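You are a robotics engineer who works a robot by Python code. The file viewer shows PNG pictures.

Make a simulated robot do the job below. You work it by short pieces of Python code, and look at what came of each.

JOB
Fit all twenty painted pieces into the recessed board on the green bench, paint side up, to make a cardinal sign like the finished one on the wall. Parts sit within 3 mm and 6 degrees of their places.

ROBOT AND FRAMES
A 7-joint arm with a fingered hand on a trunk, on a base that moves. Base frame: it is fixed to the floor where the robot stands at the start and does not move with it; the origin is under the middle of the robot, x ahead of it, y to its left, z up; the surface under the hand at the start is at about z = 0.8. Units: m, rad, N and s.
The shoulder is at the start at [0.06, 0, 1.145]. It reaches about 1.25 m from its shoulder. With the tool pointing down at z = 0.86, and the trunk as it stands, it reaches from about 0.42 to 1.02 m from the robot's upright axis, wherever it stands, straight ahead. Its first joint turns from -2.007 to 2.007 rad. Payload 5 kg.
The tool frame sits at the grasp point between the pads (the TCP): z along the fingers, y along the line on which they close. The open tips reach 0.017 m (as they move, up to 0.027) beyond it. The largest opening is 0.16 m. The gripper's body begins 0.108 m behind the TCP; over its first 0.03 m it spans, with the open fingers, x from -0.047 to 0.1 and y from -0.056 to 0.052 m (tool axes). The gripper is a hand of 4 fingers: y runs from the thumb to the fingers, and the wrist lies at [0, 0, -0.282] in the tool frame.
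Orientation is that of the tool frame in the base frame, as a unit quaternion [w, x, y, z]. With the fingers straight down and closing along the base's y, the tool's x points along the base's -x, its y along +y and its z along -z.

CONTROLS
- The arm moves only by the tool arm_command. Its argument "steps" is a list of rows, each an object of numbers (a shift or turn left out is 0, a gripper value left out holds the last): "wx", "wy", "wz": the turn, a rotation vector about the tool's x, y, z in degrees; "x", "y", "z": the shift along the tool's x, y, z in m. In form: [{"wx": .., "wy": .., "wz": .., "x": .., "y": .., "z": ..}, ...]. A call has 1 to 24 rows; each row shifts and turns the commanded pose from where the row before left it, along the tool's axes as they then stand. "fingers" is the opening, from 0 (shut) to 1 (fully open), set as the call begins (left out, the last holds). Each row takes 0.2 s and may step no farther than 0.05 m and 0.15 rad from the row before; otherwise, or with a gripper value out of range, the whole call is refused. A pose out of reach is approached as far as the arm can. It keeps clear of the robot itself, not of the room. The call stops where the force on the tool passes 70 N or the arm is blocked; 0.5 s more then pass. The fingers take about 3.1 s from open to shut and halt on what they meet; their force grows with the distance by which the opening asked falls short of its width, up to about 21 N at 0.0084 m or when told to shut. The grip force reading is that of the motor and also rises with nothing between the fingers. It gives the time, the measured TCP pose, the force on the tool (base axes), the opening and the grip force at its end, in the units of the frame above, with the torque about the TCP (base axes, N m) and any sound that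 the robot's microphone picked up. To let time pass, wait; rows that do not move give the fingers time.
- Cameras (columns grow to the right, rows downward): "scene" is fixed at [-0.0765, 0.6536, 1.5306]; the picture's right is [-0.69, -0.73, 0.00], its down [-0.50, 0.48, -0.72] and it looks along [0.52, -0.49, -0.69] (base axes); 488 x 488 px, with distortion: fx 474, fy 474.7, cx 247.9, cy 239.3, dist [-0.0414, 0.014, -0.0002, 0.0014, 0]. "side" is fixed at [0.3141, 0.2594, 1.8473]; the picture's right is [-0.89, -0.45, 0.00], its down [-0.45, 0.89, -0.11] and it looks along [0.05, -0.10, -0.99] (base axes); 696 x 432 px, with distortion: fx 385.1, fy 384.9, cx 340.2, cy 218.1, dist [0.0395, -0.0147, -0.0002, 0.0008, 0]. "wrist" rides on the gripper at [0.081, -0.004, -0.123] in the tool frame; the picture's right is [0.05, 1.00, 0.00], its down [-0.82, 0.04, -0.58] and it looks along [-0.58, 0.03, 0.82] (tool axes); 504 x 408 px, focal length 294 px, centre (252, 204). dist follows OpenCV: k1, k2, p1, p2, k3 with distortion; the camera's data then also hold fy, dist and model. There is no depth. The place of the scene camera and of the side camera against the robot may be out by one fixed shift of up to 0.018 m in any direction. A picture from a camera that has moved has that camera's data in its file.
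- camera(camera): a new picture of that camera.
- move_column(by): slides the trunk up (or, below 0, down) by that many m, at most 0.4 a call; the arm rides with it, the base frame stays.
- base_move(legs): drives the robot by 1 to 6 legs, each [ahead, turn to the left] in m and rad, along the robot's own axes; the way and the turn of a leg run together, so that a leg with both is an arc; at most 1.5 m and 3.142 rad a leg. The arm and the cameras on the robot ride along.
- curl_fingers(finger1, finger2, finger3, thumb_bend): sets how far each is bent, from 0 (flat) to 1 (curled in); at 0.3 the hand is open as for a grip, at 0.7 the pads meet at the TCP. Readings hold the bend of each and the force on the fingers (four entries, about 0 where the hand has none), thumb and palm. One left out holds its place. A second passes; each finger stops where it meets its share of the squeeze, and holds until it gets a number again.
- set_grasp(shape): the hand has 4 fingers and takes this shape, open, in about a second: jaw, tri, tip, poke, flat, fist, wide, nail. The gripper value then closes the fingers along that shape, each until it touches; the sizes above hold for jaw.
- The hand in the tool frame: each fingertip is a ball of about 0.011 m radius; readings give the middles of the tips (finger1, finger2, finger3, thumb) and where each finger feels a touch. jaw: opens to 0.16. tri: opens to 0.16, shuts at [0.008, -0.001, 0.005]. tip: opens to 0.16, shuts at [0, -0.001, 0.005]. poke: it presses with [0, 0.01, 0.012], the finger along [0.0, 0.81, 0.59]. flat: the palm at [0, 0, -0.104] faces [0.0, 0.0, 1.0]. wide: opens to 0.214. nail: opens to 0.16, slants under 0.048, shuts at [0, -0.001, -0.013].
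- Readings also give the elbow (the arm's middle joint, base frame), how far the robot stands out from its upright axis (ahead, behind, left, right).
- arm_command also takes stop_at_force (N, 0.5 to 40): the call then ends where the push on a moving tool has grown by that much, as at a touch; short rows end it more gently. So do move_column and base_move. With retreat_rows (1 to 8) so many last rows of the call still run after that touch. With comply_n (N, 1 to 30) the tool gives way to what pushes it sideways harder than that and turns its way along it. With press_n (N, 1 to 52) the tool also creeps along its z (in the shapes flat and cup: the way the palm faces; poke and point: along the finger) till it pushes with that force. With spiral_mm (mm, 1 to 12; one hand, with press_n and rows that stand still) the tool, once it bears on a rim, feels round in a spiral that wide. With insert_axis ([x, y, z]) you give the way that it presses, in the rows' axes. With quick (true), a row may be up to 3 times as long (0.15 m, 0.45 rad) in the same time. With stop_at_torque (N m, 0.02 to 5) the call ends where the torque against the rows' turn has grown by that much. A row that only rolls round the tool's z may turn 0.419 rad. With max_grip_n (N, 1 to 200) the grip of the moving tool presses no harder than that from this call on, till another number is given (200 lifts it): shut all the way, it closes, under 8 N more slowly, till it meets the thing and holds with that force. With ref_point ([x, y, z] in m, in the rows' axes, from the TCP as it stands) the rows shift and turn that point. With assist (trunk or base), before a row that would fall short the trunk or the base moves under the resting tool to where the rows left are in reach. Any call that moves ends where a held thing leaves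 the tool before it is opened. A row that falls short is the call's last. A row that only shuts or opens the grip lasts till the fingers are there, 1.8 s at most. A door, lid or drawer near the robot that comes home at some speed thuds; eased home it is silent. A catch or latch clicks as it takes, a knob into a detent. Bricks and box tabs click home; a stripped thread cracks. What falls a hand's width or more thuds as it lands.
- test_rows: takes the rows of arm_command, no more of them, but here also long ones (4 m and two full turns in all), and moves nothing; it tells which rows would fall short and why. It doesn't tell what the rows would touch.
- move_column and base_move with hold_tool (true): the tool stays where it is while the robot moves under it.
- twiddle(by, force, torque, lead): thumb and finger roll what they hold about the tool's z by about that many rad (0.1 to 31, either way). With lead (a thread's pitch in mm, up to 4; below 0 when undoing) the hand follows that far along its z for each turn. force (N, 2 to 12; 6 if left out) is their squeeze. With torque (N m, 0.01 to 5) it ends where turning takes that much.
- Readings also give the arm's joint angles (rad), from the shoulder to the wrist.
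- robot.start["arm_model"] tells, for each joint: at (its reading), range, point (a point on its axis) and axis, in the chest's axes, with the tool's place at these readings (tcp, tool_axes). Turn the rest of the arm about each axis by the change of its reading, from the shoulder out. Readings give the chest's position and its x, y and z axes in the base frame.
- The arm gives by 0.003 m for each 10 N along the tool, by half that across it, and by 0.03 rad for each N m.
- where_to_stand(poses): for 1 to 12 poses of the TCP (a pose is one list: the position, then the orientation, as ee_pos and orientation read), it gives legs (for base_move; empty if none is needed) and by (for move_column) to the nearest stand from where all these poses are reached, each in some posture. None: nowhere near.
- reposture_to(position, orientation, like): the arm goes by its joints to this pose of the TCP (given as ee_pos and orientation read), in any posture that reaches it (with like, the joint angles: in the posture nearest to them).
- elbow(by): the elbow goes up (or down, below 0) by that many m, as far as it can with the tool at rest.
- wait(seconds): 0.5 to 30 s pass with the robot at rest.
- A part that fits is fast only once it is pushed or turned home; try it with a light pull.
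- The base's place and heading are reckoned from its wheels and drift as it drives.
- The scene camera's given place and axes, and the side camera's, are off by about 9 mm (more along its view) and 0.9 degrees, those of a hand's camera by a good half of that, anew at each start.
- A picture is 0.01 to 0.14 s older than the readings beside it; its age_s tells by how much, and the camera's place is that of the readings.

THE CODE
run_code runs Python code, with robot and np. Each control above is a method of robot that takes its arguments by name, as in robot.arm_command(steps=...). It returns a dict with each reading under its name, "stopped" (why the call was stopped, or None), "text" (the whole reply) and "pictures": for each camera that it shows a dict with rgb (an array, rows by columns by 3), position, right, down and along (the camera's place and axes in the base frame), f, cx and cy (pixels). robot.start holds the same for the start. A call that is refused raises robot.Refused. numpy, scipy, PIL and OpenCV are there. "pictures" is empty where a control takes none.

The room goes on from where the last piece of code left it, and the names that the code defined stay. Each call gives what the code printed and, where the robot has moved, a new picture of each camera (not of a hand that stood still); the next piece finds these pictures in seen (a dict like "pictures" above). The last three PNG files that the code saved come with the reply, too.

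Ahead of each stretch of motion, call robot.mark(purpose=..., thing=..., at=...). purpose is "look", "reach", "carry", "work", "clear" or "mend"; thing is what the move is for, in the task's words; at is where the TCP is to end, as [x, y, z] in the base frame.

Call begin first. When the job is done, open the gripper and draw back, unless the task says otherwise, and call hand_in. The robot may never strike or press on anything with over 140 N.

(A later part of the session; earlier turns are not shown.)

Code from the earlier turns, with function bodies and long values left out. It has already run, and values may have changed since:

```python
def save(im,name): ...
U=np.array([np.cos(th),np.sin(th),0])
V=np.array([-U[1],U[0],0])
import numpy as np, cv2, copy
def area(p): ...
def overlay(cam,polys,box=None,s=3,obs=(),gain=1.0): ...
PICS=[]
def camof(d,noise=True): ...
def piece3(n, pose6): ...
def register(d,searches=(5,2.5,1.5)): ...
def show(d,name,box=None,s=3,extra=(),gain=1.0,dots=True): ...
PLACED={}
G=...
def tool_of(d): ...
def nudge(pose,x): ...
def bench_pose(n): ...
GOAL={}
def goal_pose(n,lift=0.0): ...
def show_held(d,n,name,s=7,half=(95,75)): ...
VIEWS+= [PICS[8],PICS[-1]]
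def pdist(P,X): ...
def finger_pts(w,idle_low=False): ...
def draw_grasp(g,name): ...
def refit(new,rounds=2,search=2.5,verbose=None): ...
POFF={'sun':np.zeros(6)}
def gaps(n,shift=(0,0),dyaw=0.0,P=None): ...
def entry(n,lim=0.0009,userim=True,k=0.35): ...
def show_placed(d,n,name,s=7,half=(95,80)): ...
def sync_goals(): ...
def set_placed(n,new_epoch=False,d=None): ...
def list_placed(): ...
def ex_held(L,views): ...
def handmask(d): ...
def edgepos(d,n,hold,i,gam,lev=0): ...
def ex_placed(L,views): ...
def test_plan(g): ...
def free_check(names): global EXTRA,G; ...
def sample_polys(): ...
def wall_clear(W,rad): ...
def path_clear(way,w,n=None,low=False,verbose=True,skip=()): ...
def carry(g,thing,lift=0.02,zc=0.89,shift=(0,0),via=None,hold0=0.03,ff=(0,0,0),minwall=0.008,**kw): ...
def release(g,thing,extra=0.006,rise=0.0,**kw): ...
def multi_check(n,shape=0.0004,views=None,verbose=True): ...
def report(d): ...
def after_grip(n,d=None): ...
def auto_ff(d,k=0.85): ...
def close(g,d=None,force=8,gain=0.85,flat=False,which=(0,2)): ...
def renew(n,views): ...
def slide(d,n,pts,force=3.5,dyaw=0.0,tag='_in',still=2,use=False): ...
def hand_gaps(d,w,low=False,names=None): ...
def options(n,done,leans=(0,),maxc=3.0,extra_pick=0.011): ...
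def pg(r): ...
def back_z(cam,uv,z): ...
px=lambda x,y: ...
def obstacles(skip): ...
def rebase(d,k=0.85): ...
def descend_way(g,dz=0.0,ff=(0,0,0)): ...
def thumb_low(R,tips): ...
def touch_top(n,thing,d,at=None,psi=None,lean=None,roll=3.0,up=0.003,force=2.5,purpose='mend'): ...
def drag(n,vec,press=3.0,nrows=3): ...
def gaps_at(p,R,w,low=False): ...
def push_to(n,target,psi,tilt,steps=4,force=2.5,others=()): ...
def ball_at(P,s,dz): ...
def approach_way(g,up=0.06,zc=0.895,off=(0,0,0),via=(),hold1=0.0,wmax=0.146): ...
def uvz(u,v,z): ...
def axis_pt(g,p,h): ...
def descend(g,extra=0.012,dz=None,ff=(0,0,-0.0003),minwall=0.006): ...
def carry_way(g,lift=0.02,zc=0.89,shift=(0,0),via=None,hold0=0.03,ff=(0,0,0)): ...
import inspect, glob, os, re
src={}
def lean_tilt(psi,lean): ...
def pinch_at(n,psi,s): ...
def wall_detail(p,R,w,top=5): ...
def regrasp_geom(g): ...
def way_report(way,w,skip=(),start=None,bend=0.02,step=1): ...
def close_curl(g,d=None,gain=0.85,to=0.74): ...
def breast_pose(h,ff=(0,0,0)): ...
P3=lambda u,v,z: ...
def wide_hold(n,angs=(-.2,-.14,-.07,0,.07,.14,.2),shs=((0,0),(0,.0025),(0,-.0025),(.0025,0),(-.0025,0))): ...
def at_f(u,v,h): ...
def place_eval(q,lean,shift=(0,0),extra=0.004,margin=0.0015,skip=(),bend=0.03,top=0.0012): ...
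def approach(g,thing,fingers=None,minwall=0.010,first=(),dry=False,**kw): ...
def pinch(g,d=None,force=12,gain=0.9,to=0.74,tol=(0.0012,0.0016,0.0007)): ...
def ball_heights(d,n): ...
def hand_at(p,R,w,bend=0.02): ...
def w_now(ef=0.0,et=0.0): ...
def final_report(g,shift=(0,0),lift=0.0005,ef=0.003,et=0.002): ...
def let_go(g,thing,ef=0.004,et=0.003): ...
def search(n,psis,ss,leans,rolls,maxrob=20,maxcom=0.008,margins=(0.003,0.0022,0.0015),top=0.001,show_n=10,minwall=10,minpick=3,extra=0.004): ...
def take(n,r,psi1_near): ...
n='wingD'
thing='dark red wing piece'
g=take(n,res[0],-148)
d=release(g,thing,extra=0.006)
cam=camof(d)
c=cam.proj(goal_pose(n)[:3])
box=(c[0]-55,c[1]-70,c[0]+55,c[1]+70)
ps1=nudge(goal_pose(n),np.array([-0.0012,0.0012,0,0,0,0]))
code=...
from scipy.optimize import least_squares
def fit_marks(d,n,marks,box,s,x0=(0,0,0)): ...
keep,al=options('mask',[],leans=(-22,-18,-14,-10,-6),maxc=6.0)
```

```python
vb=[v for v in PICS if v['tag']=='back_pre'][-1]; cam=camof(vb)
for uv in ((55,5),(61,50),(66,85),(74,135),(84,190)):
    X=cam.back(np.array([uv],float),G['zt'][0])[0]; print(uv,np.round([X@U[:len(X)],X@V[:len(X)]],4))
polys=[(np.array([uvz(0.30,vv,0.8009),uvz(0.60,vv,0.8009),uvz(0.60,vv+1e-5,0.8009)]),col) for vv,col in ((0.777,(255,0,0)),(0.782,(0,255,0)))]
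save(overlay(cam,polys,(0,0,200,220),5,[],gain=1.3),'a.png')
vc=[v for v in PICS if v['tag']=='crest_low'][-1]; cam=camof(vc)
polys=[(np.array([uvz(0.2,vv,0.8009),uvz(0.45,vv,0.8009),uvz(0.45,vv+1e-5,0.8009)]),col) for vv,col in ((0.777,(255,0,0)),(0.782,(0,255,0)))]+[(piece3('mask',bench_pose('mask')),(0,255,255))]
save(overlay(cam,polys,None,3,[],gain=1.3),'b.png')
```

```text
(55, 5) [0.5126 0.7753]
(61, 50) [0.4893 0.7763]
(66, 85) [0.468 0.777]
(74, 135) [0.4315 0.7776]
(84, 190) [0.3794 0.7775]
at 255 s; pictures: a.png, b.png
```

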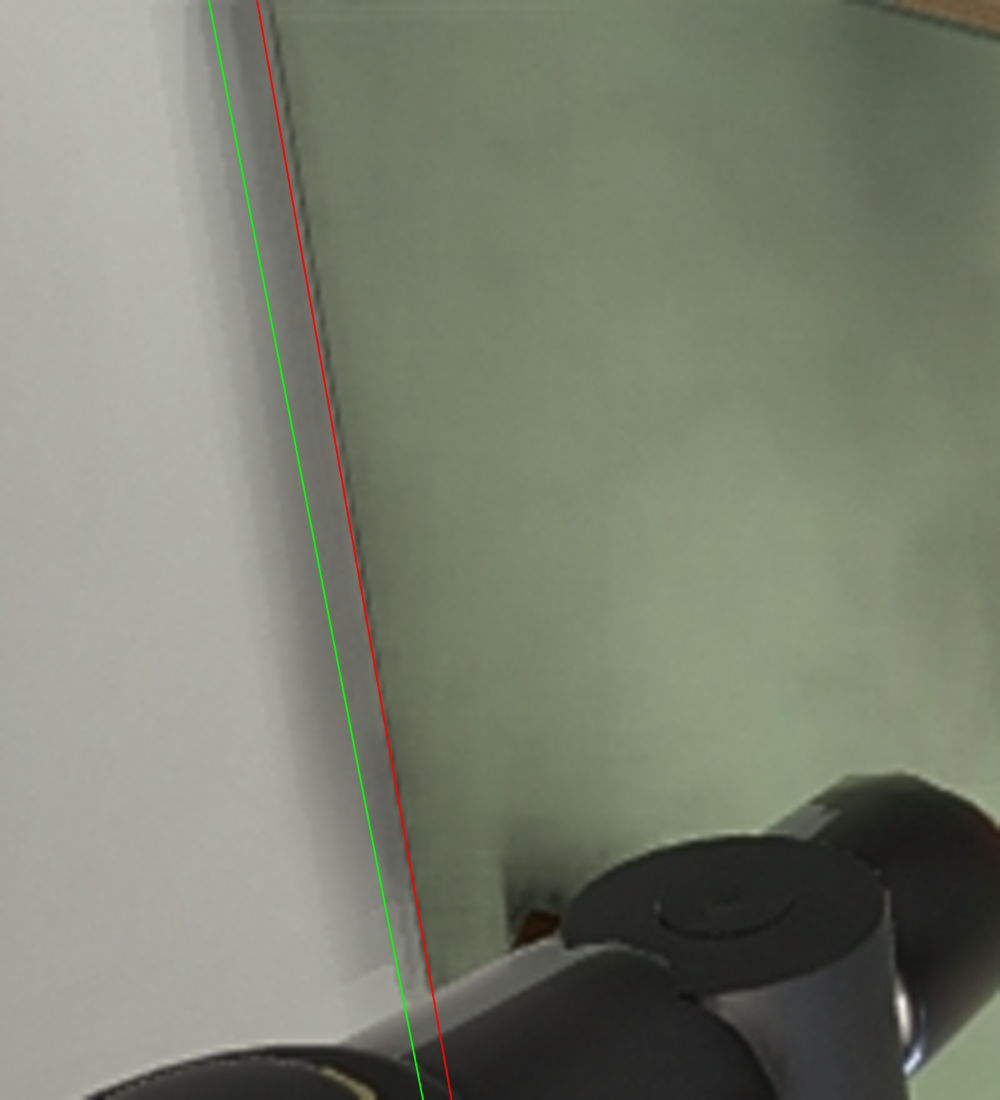

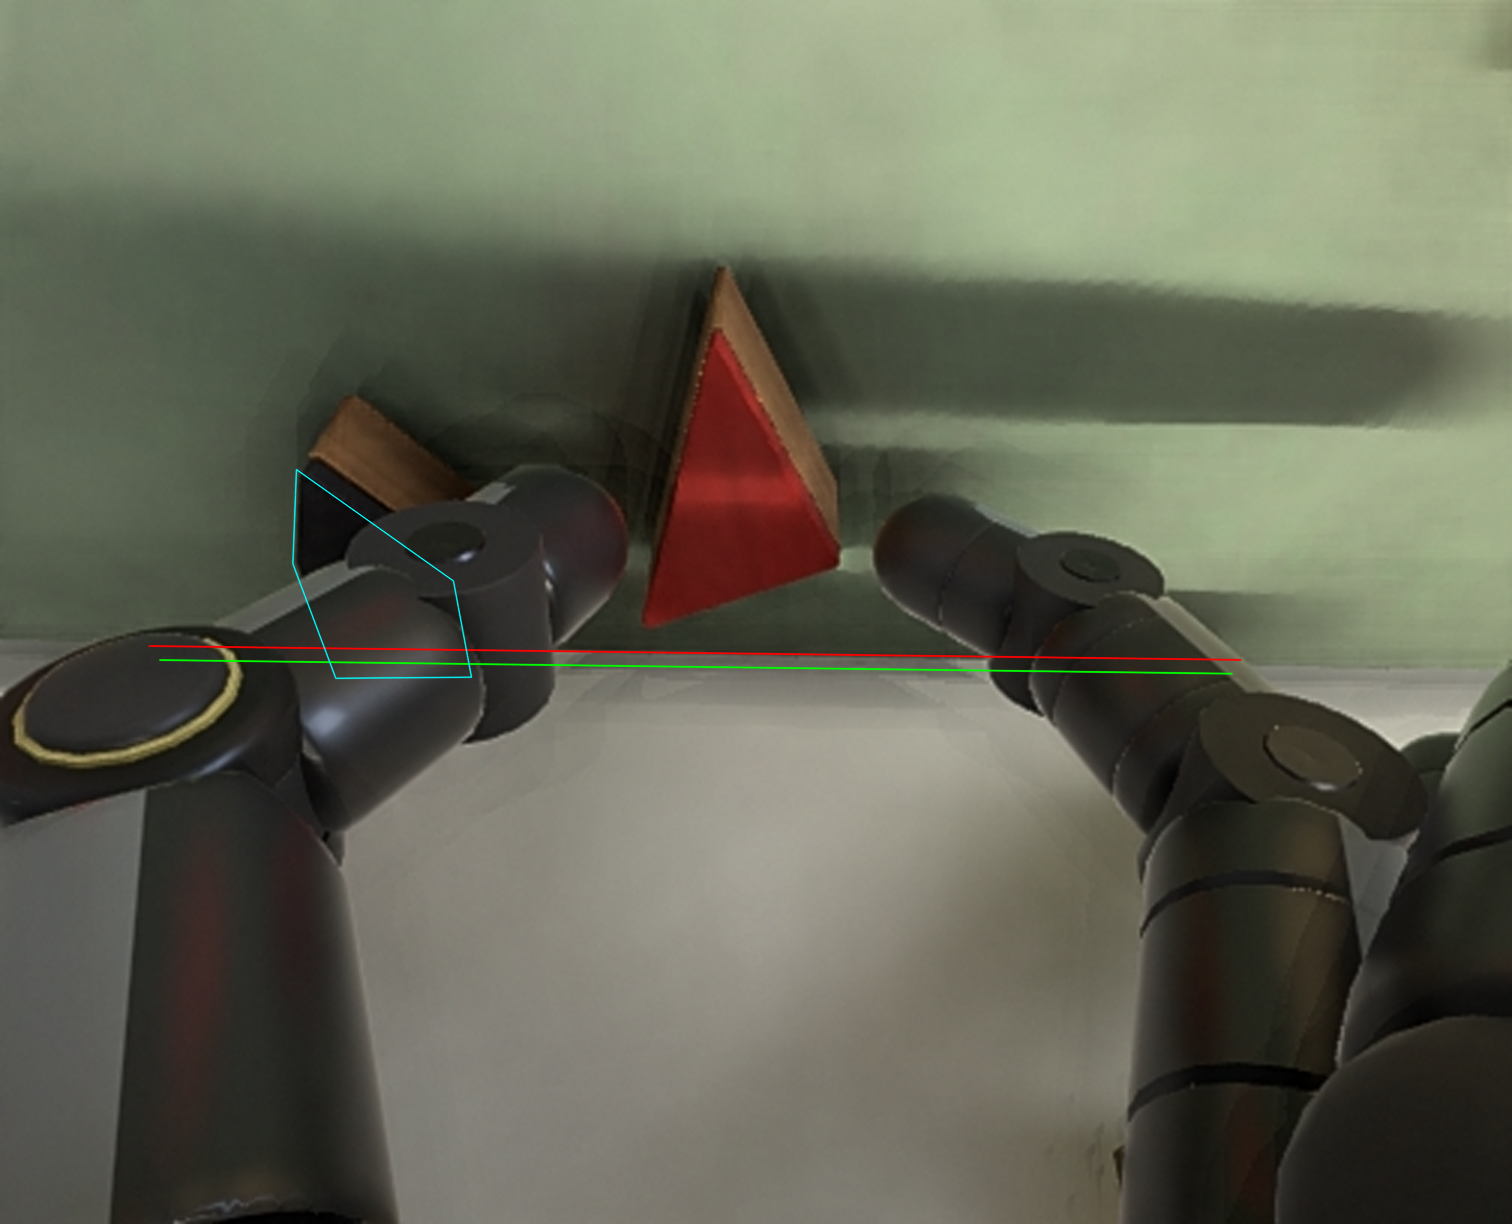

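```python
n='mask'; thing='black mask piece'
res=search(n,np.arange(-324,-315,1.5),np.arange(-0.004,0.0041,0.001),(-10,-14,-18),(-4,),margins=(0.0005,),top=-0.002,maxrob=17,maxcom=0.003,show_n=14,minwall=5)
g=take(n,res[0],-316); test_plan(g); draw_grasp(g,'a.png'); print(G['hmask_'])
```

```text
4.90 margin 0.5 psi -322 s 2.0 lean -18 roll -4 ang 9 com 2 {'zs': 8.5, 'why': {'f:cheek': 8.5}, 'balls': array([25.5, 24.3]), 'wall': 5.3, 'pick': 58.4}
4.96 margin 0.5 psi -321 s 0.0 lean -18 roll -4 ang 11 com 0 {'zs': 8.5, 'why': {'f:cheek': 8.5}, 'balls': array([25.5, 24.3]), 'wall': 6.5, 'pick': 58.3}
4.98 margin 0.5 psi -322 s 3.0 lean -18 roll -4 ang 9 com 3 {'zs': 8.5, 'why': {'f:cheek': 8.5}, 'balls': array([25.5, 24.3]), 'wall': 6.3, 'pick': 57.7}
4.99 margin 0.5 psi -321 s 1.0 lean -14 roll -4 ang 11 com 1 {'zs': 8.5, 'why': {'f:cheek': 8.5}, 'balls': array([25.5, 24.3]), 'wall': 5.4, 'pick': 59.5}
5.03 margin 0.5 psi -321 s 1.0 lean -18 roll -4 ang 11 com 1 {'zs': 8.5, 'why': {'f:cheek': 8.5}, 'balls': array([25.5, 24.3]), 'wall': 7.5, 'pick': 57.6}
5.04 margin 0.5 psi -321 s -1.0 lean -18 roll -4 ang 11 com 1 {'zs': 8.5, 'why': {'f:cheek': 8.5}, 'balls': array([25.5, 24.3]), 'wall': 5.5, 'pick': 59.0}
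5.07 margin 0.5 psi -321 s 2.0 lean -14 roll -4 ang 11 com 2 {'zs': 8.5, 'why': {'f:cheek': 8.5}, 'balls': array([25.5, 24.3]), 'wall': 6.4, 'pick': 58.8}
5.09 margin 0.5 psi -320 s 0.0 lean -10 roll -4 ang 14 com 0 {'zs': 8.5, 'why': {'f:cheek': 8.5}, 'balls': array([25.5, 24.3]), 'wall': 5.5, 'pick': 59.9}
5.10 margin 0.5 psi -321 s 3.0 lean -10 roll -4 ang 11 com 3 {'zs': 8.5, 'why': {'f:cheek': 8.5}, 'balls': array([25.5, 24.3]), 'wall': 5.3, 'pick': 60.0}
5.11 margin 0.5 psi -321 s 2.0 lean -18 roll -4 ang 11 com 2 {'zs': 8.5, 'why': {'f:cheek': 8.5}, 'balls': array([25.5, 24.3]), 'wall': 8.5, 'pick': 56.9}
5.13 margin 0.5 psi -320 s 0.0 lean -14 roll -4 ang 14 com 0 {'zs': 8.5, 'why': {'f:cheek': 8.5}, 'balls': array([25.5, 24.3]), 'wall': 7.6, 'pick': 57.8}
5.14 margin 0.5 psi -321 s 3.0 lean -14 roll -4 ang 11 com 3 {'zs': 8.5, 'why': {'f:cheek': 8.5}, 'balls': array([25.5, 24.3]), 'wall': 7.4, 'pick': 57.9}
5.15 margin 0.5 psi -320 s 1.0 lean -10 roll -4 ang 14 com 1 {'zs': 8.5, 'why': {'f:cheek': 8.5}, 'balls': array([25.5, 24.3]), 'wall': 6.5, 'pick': 59.0}
5.17 margin 0.5 psi -320 s 0.0 lean -18 roll -4 ang 14 com 0 {'zs': 8.5, 'why': {'f:cheek': 8.5}, 'balls': array([25.5, 24.3]), 'wall': 9.7, 'pick': 55.8}
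{'psi0': -322.5, 'psi1': np.float64(-320.8295239062355), 'lean': (-4, -18), 'dz': np.float64(0.004281320887494541), 'w': 0.02675468243183184, 'al': 8.650757759318946, 'com': 0.0019475103482657933, 'v1': 0.004252600834289713, 'v2': 0.008957152388382295}
every row is in reach
[0.0235]
at 255 s; pictures: scene, wrist, side, a.png
```

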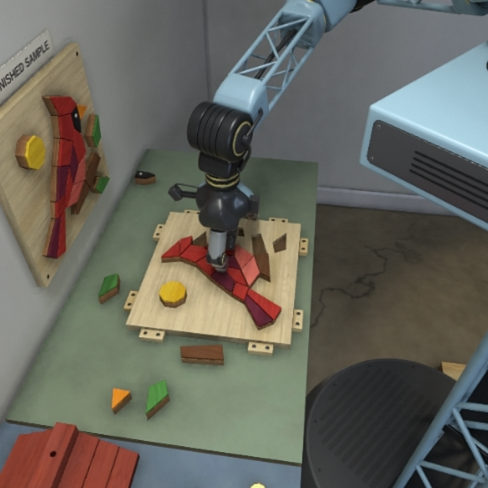

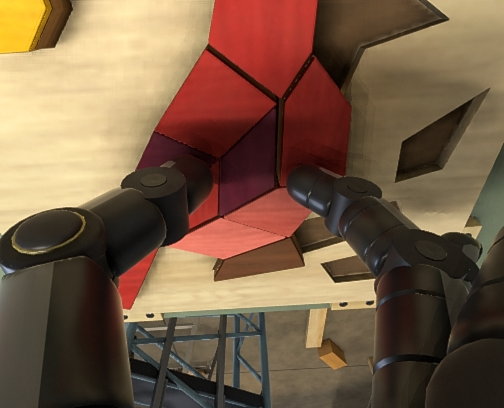

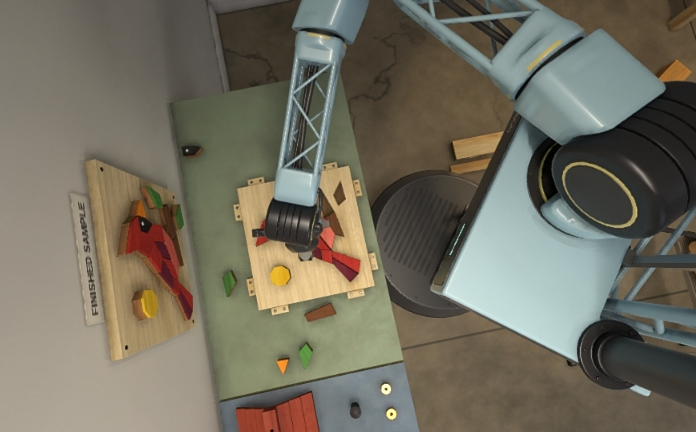

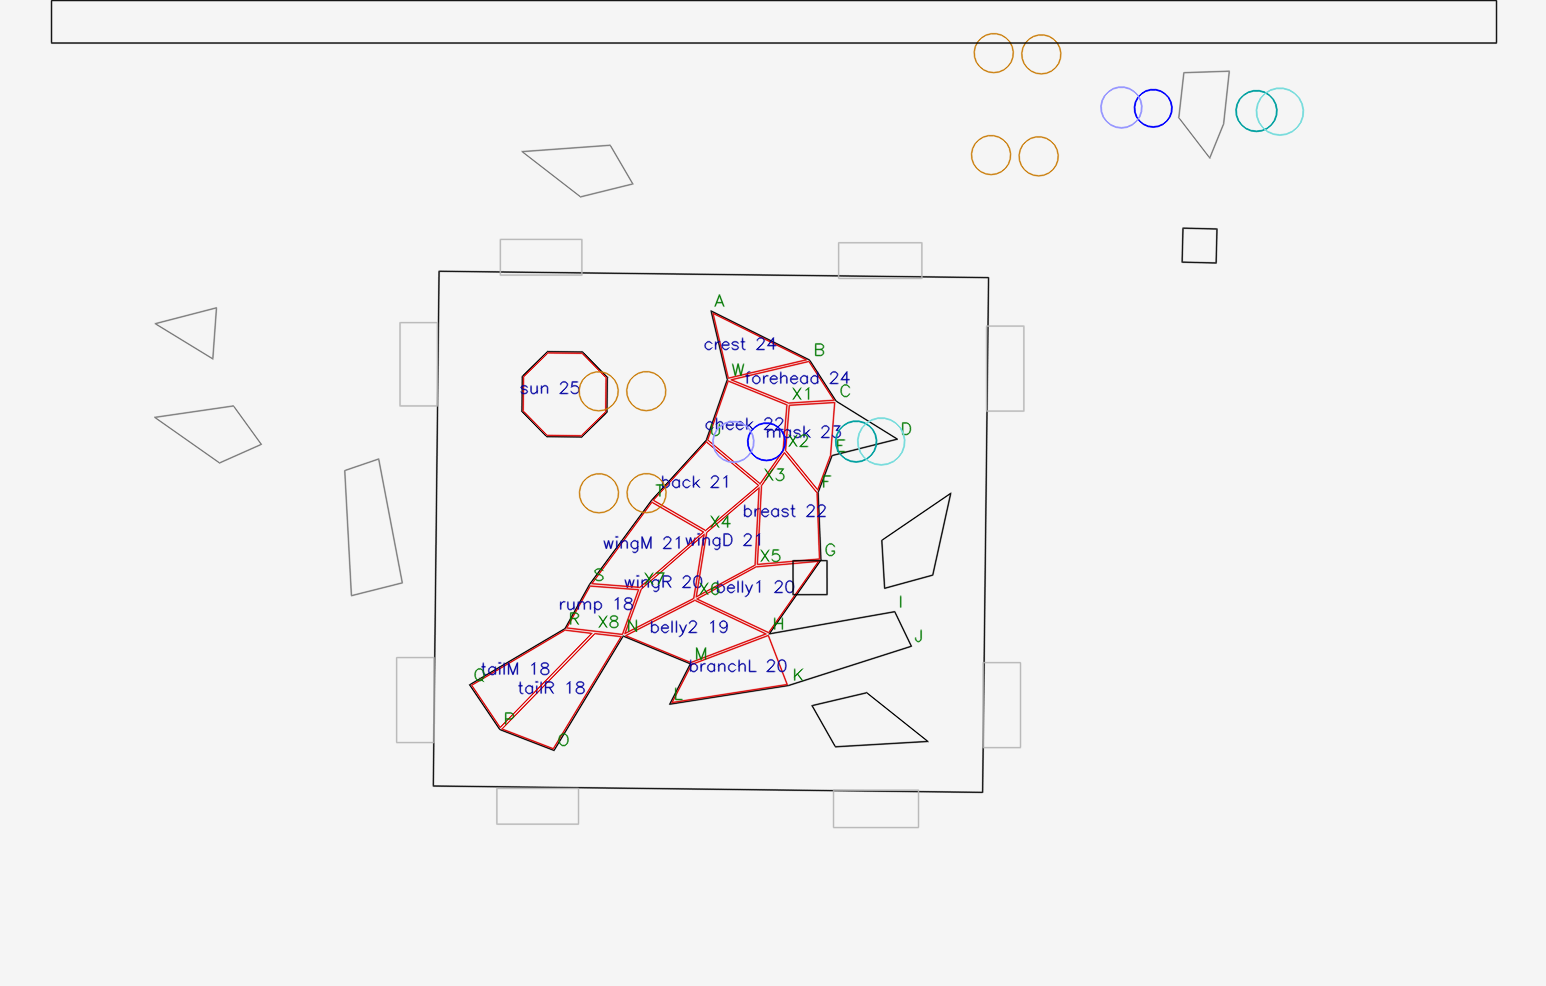

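```python
g=pinch_at(n,-321.,0.0015); e=place_eval(g,(-4,-14),margin=0.0005,top=-0.002); g.update(lean=(-4,-14),dz=e['dz'],psi1=-321+np.degrees(GOAL[n][2])%360,zs=e['zs']); print(e,g['psi1']); test_plan(g)
rebase(d); way=approach(g,thing,hold1=0.045,up=0.055,zc=0.885,dry=True)
```

```text
{'zs': 8.5, 'why': {'f:cheek': 8.5}, 'dz': np.float64(0.004291674421062139), 'pick': 59.1, 'wall': 5.9, 'balls': array([25.5, 24.3]), 'psi1': np.float64(-319.3295239062355)} -319.3295239062355
every row is in reach
   path of 25 rows, opening 38: fingers-wall 12 (row 25), body-wall 28 (row 25), things 28.3 (breast, row 2)
   1 [0.1014 0.4819 0.8719] -148 {'wall': (185.3, ''), 'finger': (8.4, 'breast'), 'thumb': (8.9, 'wingM'), 'idle': (47.2, 'board')}
   2 [0.1149 0.4935 0.8844] -151 {'wall': (174.8, ''), 'finger': (25.2, 'breast'), 'thumb': (25.5, 'back'), 'idle': (63.9, 'board')}
   3 [0.126  0.503  0.8854] -159 {'wall': (169.1, ''), 'finger': (34.7, 'breast'), 'thumb': (35.1, 'back'), 'idle': (72.3, 'board')}
   4 [0.1372 0.5125 0.8855] -168 {'wall': (164.9, ''), 'finger': (35.4, 'breast'), 'thumb': (35.7, 'cheek'), 'idle': (70.6, 'board')}
   5 [0.1483 0.5221 0.8857] -176 {'wall': (162.3, ''), 'finger': (37.1, 'breast'), 'thumb': (35.9, 'cheek'), 'idle': (68.7, 'board')}
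   6 [0.1595 0.5317 0.8859] -184 {'wall': (161.2, ''), 'finger': (40.3, 'breast'), 'thumb': (36.6, 'cheek'), 'idle': (66.7, 'board')}
   7 [0.1707 0.5412 0.886 ] -192 {'wall': (161.1, ''), 'finger': (44.6, 'breast'), 'thumb': (36.1, 'forehead'), 'idle': (64.7, 'board')}
   8 [0.1818 0.5508 0.8862] -200 {'wall': (153.2, ''), 'finger': (49.8, 'board'), 'thumb': (36.5, 'forehead'), 'idle': (62.8, 'board')}
   9 [0.193  0.5603 0.8863] -208 {'wall': (139.9, ''), 'finger': (49.5, 'board'), 'thumb': (39.8, 'forehead'), 'idle': (61.2, 'board')}
   10 [0.2042 0.5699 0.8865] -216 {'wall': (127.8, ''), 'finger': (49.2, 'board'), 'thumb': (49.0, 'forehead'), 'idle': (59.8, 'board')}
   11 [0.2153 0.5794 0.8866] -224 {'wall': (117.1, ''), 'finger': (49.0, 'board'), 'thumb': (56.4, 'board'), 'idle': (58.9, 'board')}
   12 [0.2265 0.589  0.8868] -232 {'wall': (107.8, ''), 'finger': (48.9, 'board'), 'thumb': (56.9, 'board'), 'idle': (56.7, 'breast')}
   13 [0.2377 0.5986 0.887 ] -240 {'wall': (82.3, ''), 'finger': (48.8, 'board'), 'thumb': (57.4, 'board'), 'idle': (53.3, 'breast')}
   14 [0.2488 0.6081 0.8871] -249 {'wall': (82.6, ''), 'finger': (48.9, 'board'), 'thumb': (57.7, 'board'), 'idle': (51.6, 'breast')}
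   15 [0.26   0.6177 0.8873] -257 {'wall': (86.9, ''), 'finger': (49.0, 'board'), 'thumb': (58.7, 'board'), 'idle': (51.3, 'breast')}
   16 [0.2712 0.6272 0.8874] -265 {'wall': (84.0, ''), 'finger': (49.3, 'board'), 'thumb': (63.3, 'board'), 'idle': (51.8, 'forehead')}
   17 [0.2823 0.6368 0.8876] -273 {'wall': (81.1, ''), 'finger': (50.0, 'board'), 'thumb': (70.8, 'board'), 'idle': (49.0, 'forehead')}
   18 [0.2935 0.6463 0.8878] -281 {'wall': (79.3, ''), 'finger': (51.8, 'board'), 'thumb': (80.2, 'board'), 'idle': (50.3, 'forehead')}
   19 [0.3047 0.6559 0.8879] -289 {'wall': (78.2, ''), 'finger': (54.8, 'board'), 'thumb': (74.7, 'mask'), 'idle': (58.1, 'board')}
   20 [0.3158 0.6655 0.8881] -297 {'wall': (73.8, ''), 'finger': (59.5, 'board'), 'thumb': (64.9, 'mask'), 'idle': (60.6, 'board')}
   21 [0.327  0.675  0.8882] -305 {'wall': (68.7, ''), 'finger': (67.4, 'board'), 'thumb': (56.9, 'mask'), 'idle': (63.8, 'board')}
   22 [0.3381 0.6846 0.8884] -313 {'wall': (47.8, ''), 'finger': (77.3, 'board'), 'thumb': (51.0, 'mask'), 'idle': (67.5, 'board')}
   23 [0.3506 0.6952 0.8886] -321 {'wall': (23.0, ''), 'finger': (70.0, 'mask'), 'thumb': (47.2, 'mask'), 'idle': (71.9, 'board')}
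   24 [0.3712 0.7129 0.8884] -321 {'wall': (21.0, ''), 'finger': (54.8, 'mask'), 'thumb': (46.7, 'mask'), 'idle': (79.8, 'board')}
   25 [0.3816 0.7218 0.8841] -321 {'wall': (12.4, ''), 'finger': (46.2, 'mask'), 'thumb': (46.5, 'mask'), 'idle': (84.8, 'board')}
at 255 s; pictures: scene, wrist, side
```

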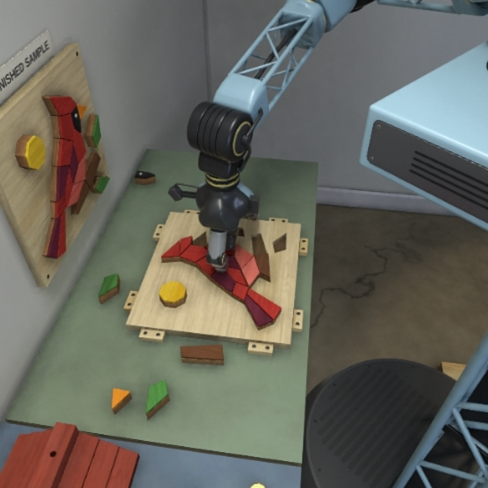

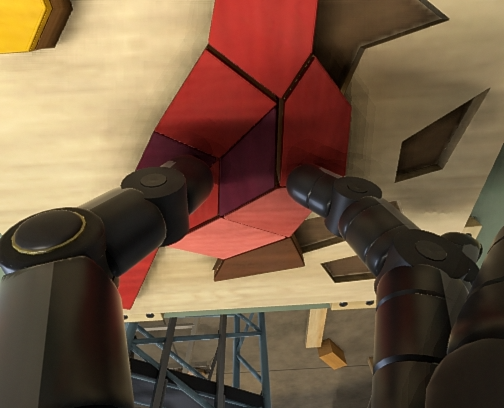

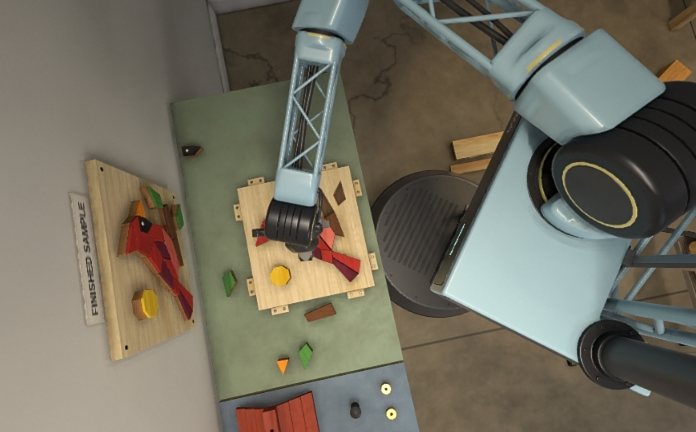

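```python
d=approach(g,thing,hold1=0.055,up=0.055,zc=0.885,off=-0.005*V); L=refit([d],rounds=2,search=3); show(d,'a.png',(130,40,380,280),5,gain=1.5)
```

```text
path of 25 rows, opening 38: fingers-wall 17 (row 25), body-wall 33 (row 25), things 28.4 (breast, row 2)
t 260.8 p [0.7953, 0.1551, 0.8835] yaw 39.5 err mm [-1.9  0.6 -0.6] deg [0.22 0.23 0.03] F [0.0, 0.8, 1.0] w 0.0341 ff [0.0, 0.0, 0.0, 0.0, 0.1, 0.0] tips [0.0002 0.0294 0.0071] [-0.0001 -0.0306  0.005 ] q7 1.873  
mask_pre view 17 0.81 dn [ 0.3  0.3 -1.3 -1.7  1.1 -0.3] | vis-cmd [-4.2 -0.3  0.1] [0.17 0.09 0.1 ]
   elbow [0.493 0.203 1.248] [0.648, 1.829, 1.384, 1.581, 1.304, -1.138, 1.873]
he [ 0.0005  0.0035  0.0036  0.0028  0.0041 -0.0015] [0.0001 0.0001 0.0002 0.0003 0.0004 0.0004]
zt [0.8009] zb [0.8173] dep [0.0059] tp [0.0045] bias [0.1506]
mask_pre [ 0.2  0.4 -1.1 -1.4  0.7  0.6] 24 0.38
gaps [0.0007] [0.0001] worst shape [(1.2, 'breast'), (1.3, 'wingR'), (1.5, 'cheek'), (1.6, 'bird')]
at 261 s; pictures: scene, wrist, side, a.png
```

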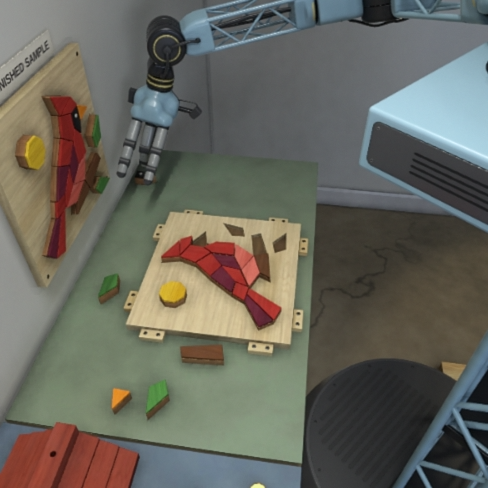

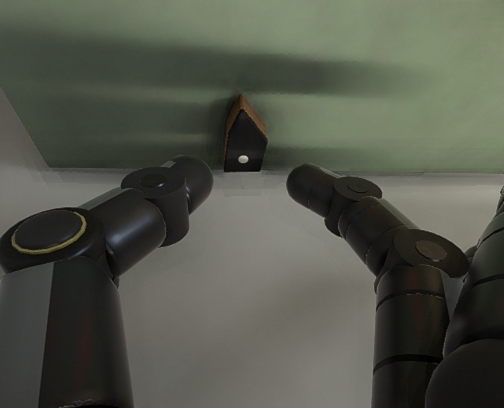

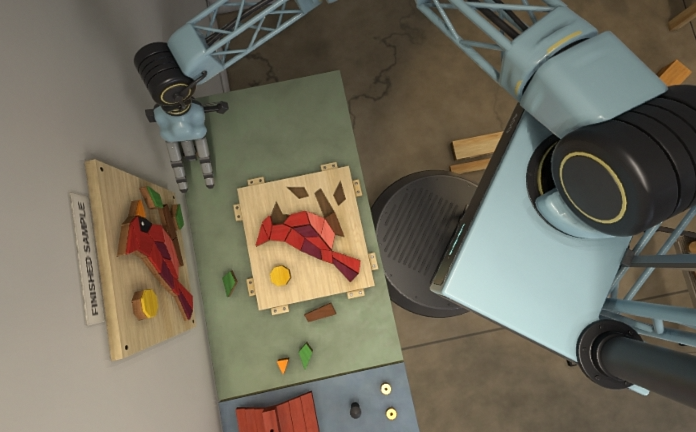

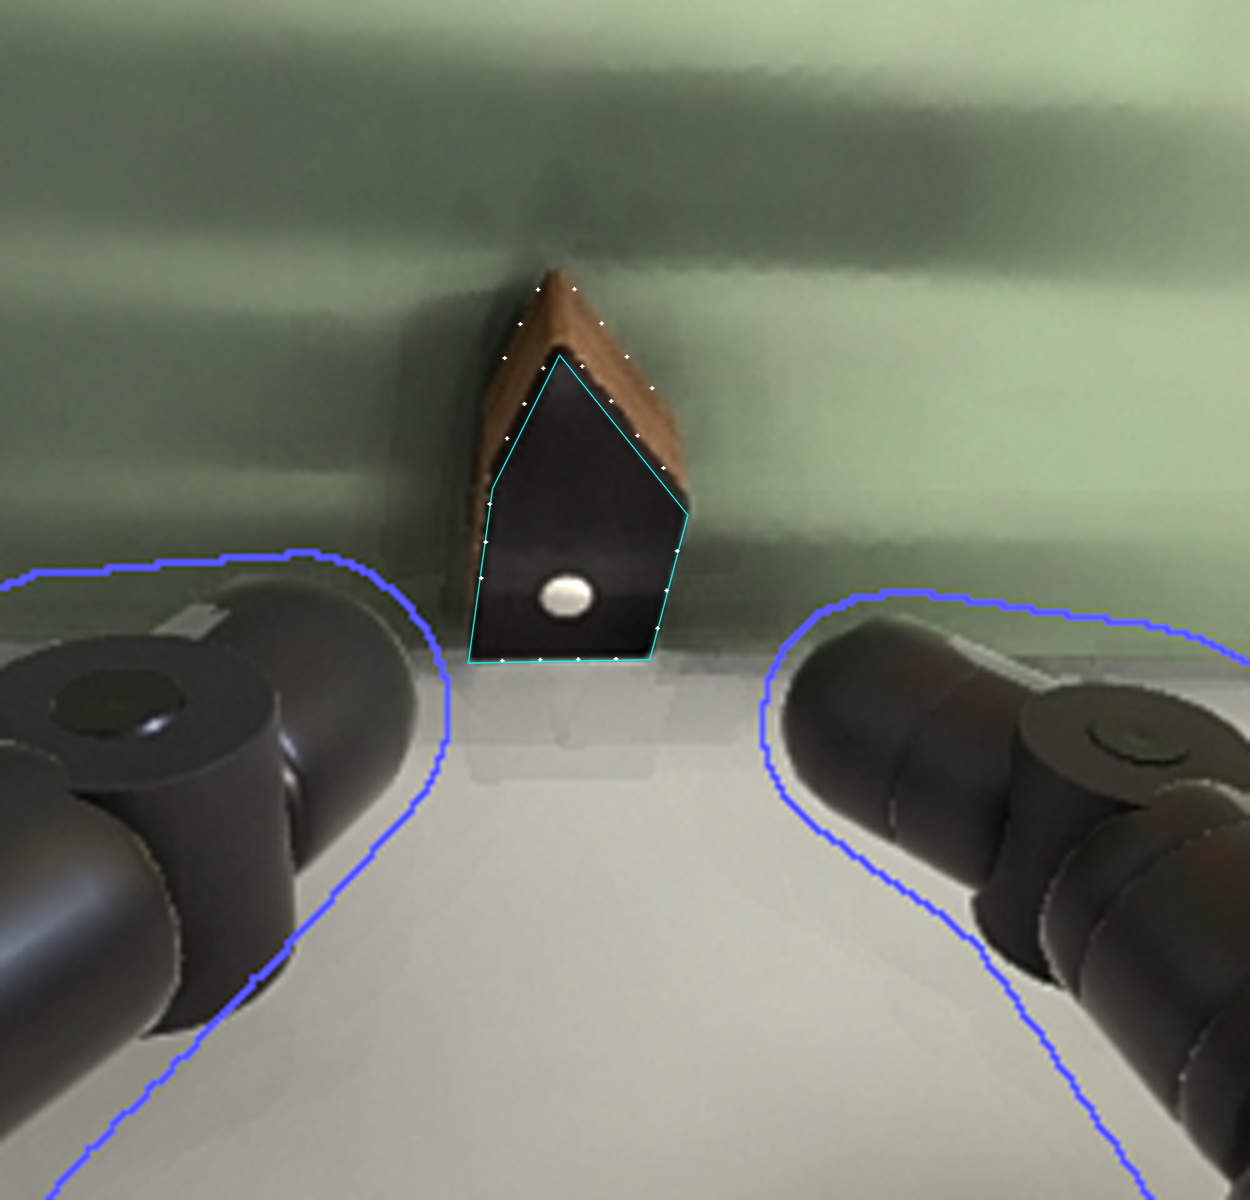

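```python
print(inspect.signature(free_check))
try: free_check('mask')
except Exception as ex: print('ERR',ex)
print([(v['tag'],len(v['obs']['mask'])) for v in VIEWS if 'mask' in v.get('obs',{}) and len(v['obs']['mask'])])
print(G['hmask_'],np.round(np.c_[G['mask']@U[:2],G['mask']@V[:2]],4)); print(np.round(np.degrees(GOAL['mask'][2]),2)); entry('mask',lim=0.002,k=0)
print(place_eval(dict(g,**pinch_at(n,g['psi0'],g['s'])),g['lean'],margin=0.0005,top=-0.002)); print(pinch_at(n,g['psi0'],g['s']))
```

```text
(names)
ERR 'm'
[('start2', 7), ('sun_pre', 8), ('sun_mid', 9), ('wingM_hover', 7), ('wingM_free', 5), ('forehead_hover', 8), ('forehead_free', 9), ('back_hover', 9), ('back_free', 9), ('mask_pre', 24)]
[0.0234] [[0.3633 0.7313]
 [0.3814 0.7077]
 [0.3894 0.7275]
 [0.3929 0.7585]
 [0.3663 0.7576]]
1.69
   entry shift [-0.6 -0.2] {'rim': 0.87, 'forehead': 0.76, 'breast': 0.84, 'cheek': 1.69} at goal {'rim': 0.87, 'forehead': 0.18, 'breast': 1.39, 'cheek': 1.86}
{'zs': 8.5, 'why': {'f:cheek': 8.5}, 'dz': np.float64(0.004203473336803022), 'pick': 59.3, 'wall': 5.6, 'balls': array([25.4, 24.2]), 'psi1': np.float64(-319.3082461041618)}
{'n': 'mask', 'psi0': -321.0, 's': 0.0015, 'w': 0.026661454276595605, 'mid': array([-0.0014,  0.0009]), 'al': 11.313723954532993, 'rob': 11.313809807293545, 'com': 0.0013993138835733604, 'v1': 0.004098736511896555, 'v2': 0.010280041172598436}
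at 261 s; pictures: none, as the robot has not moved
```

```python
free_check(['mask'])
g['dz']=0.0042; g['prof']=((0,0.005,0.012,0.03,0.06),(0,0.0005,0.0015,0.004,0.006)); rebase(d,0.75)
d=descend(g,extra=0.012,minwall=0.004); L=refit([d],rounds=2); show(d,'a.png',(130,40,380,280),5,gain=1.5)
pv,R=tool_of(d); print([round(float(((pv+R@t)[2]-G['zt'][0])*1000),1) for t in finger_pts(g['w'])[0][[0,10]]],G['hmask_'])
```

```text
mask in use 4 [(0.71, 'own', 4), (7.97, 'own', 2), (8.17, 'own', 1)] vertex sigma 1.12 h 23.6
pinch: w 26.7 angle 11 com 1.4
   path of 7 rows, opening 39: fingers-wall 6 (row 7), body-wall 14 (row 7), things 4.7 (mask, row 7)
t 262.7 p [0.812, 0.1691, 0.8306] yaw 39.5 err mm [2.7 0.1 0.1] deg [ 0.19 -0.02  0.  ] F [0.5, -0.7, -0.6] w 0.0388 ff [0.1, 0.0, 0.0, 0.0, 0.0, 0.0] tips [-0.0001  0.0305  0.0061] [-0.0003 -0.0311  0.0035] q7 1.847  
mask_low view 22 0.4 dn [-0.3 -1.2 -1.1  3.  -0.3 -0. ] | vis-cmd [ 2.1 -0.9  0.3] [ 0.08  0.24 -0.04]
   off the wanted grasp (tool axes) mm [-1.1 -2.   0.1]
he [ 0.0004  0.0035  0.0036  0.0028  0.0042 -0.0016] [0.0001 0.0001 0.0002 0.0003 0.0004 0.0004]
zt [0.8009] zb [0.8173] dep [0.0059] tp [0.0046] bias [0.1509]
mask_low [-0.3 -1.1 -0.7  2.1 -0.3 -0.2] 37 0.28
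gaps [0.0007] [0.0001] worst shape [(1.3, 'breast'), (1.3, 'wingR'), (1.6, 'bird'), (1.6, 'cheek')]
[25.3, 23.9] [0.0234]
at 263 s; pictures: scene, wrist, side, a.png
```

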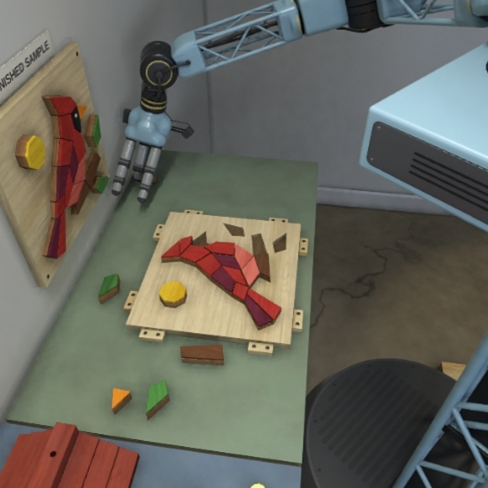

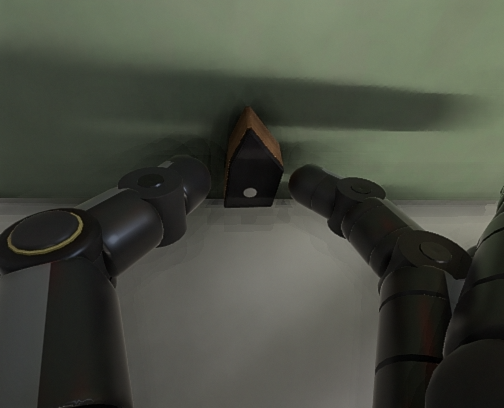

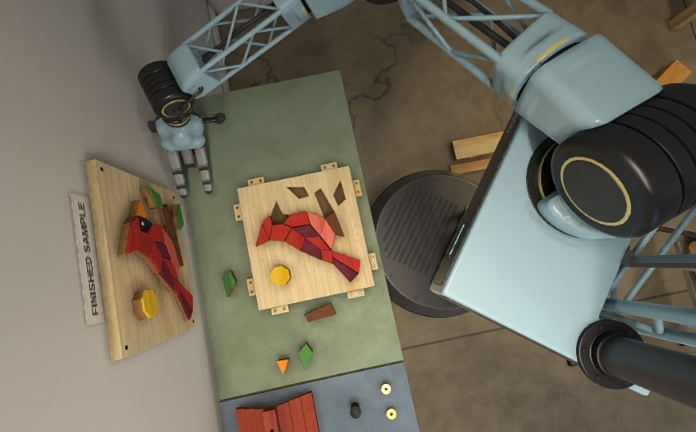

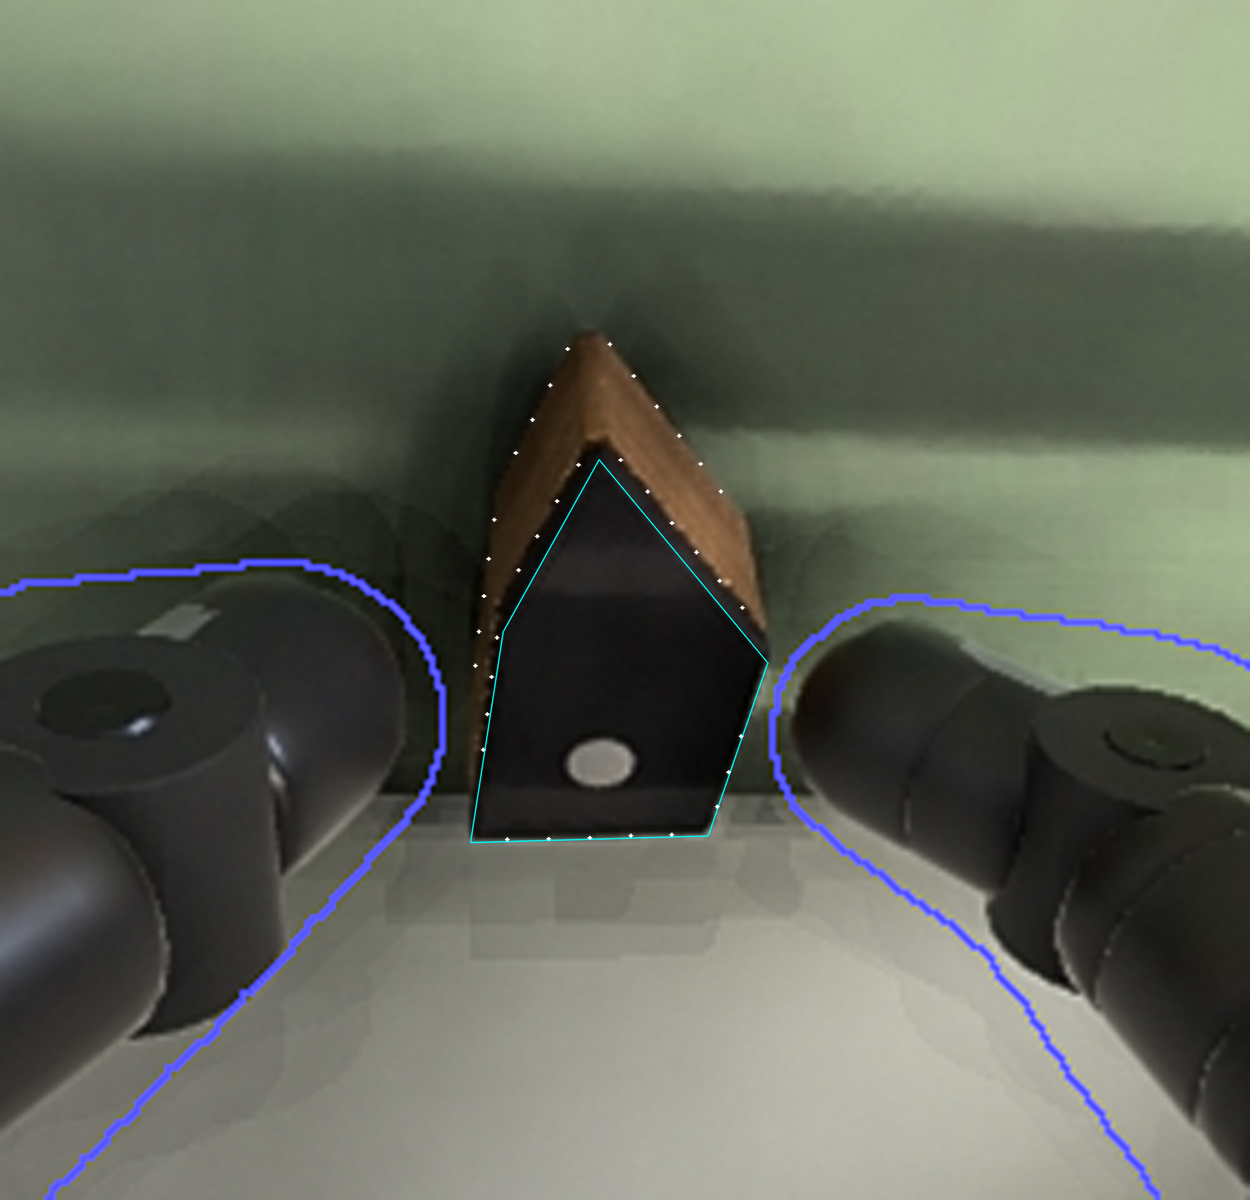

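```python
g['yoff']=-0.0024; d=pinch(g,force=11,tol=(0.0005,0.001,0.0005)); show_held(d,n,'a.png',s=6,half=(110,90)); ball_heights(d,n)
for s_ in ((0,0),(1.5,-1.0),(2.5,-1.3),(3,-1.5),(-0.5,-0.5),(-1,-0.3),(-1.2,-0.15)):
    sv=(s_[0]*U[:2]+s_[1]*V[:2])/1000; print(s_,np.round(sv*1000,2),{m:round(float(v*1000),2) for m,v in gaps(n,sv).items()})
```

```text
pinch: w 26.6 angle 11 com 1.4
   correction (tool axes) [ 1.2 -0.4 -0.5] z 0.2
t 263.2 p [0.8107, 0.1672, 0.8308] yaw 39.5 err mm [ 2.1 -0.8  0.2] deg [ 0.19 -0.02  0.  ] F [-0.1, 1.4, -0.1] w 0.0388 ff [0.0, 0.0, 0.0, 0.1, 0.0, 0.0] tips [-0.0001  0.0305  0.0061] [-0.0003 -0.0311  0.0035] q7 1.848  
t 264.3 p [0.8107, 0.1669, 0.8312] yaw 39.5 err mm [ 2.1 -1.1  0.6] deg [ 0.19 -0.02  0.  ] F [0.0, -0.7, 1.7] w 0.1339 ff [0.0, 4.4, 0.0, 0.1, 4.7, 0.0] tips [-0.0004  0.0247  0.0053] [-0.0005 -0.0208  0.0035] q7 1.847  
    touch [None, [0.0009, 0.016, 0.0074], None, [-0.0012, -0.0106, 0.0055]]
   bend [0.02, 0.63, 0.0, 0.66]
mask_grip view 0 None dn [0. 0. 0. 0. 0. 0.] | vis-cmd [ 2.1  0.1 -0.7] [ 0.21  0.05 -0.07]
   few landmarks: reading minus carried-over [-0.3  0.6 -0.8]
   hold: n [29] med [0.28] shift [0.1 0.6 0. ] turn [ 1.5  0.1 -1.3] sig [0.1 0.1 0.3] [0.2 0.3 0.2]
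   balls over the bottom [27.0, 24.1] of 23.4
(0, 0) [0. 0.] {'rim': 0.9, 'forehead': 0.15, 'breast': 1.44, 'cheek': 1.92}
(1.5, -1.0) [ 0.17 -1.8 ] {'rim': -0.86, 'forehead': 1.24, 'breast': 1.97, 'cheek': 3.5}
(2.5, -1.3) [ 0.56 -2.76] {'rim': -1.9, 'forehead': 1.6, 'breast': 2.56}
(3, -1.5) [ 0.72 -3.28] {'rim': -2.44, 'forehead': 1.84, 'breast': 2.82}
(-0.5, -0.5) [-0.7   0.07] {'rim': 1.19, 'forehead': 0.63, 'breast': 0.73, 'cheek': 1.46}
(-1, -0.3) [-0.86  0.59] {'rim': 1.73, 'forehead': 0.42, 'breast': 0.47, 'cheek': 0.95}
(-1.2, -0.15) [-0.87  0.84] {'rim': 1.97, 'forehead': 0.26, 'breast': 0.41, 'cheek': 0.73}
at 264 s; pictures: scene, wrist, side, a.png
```

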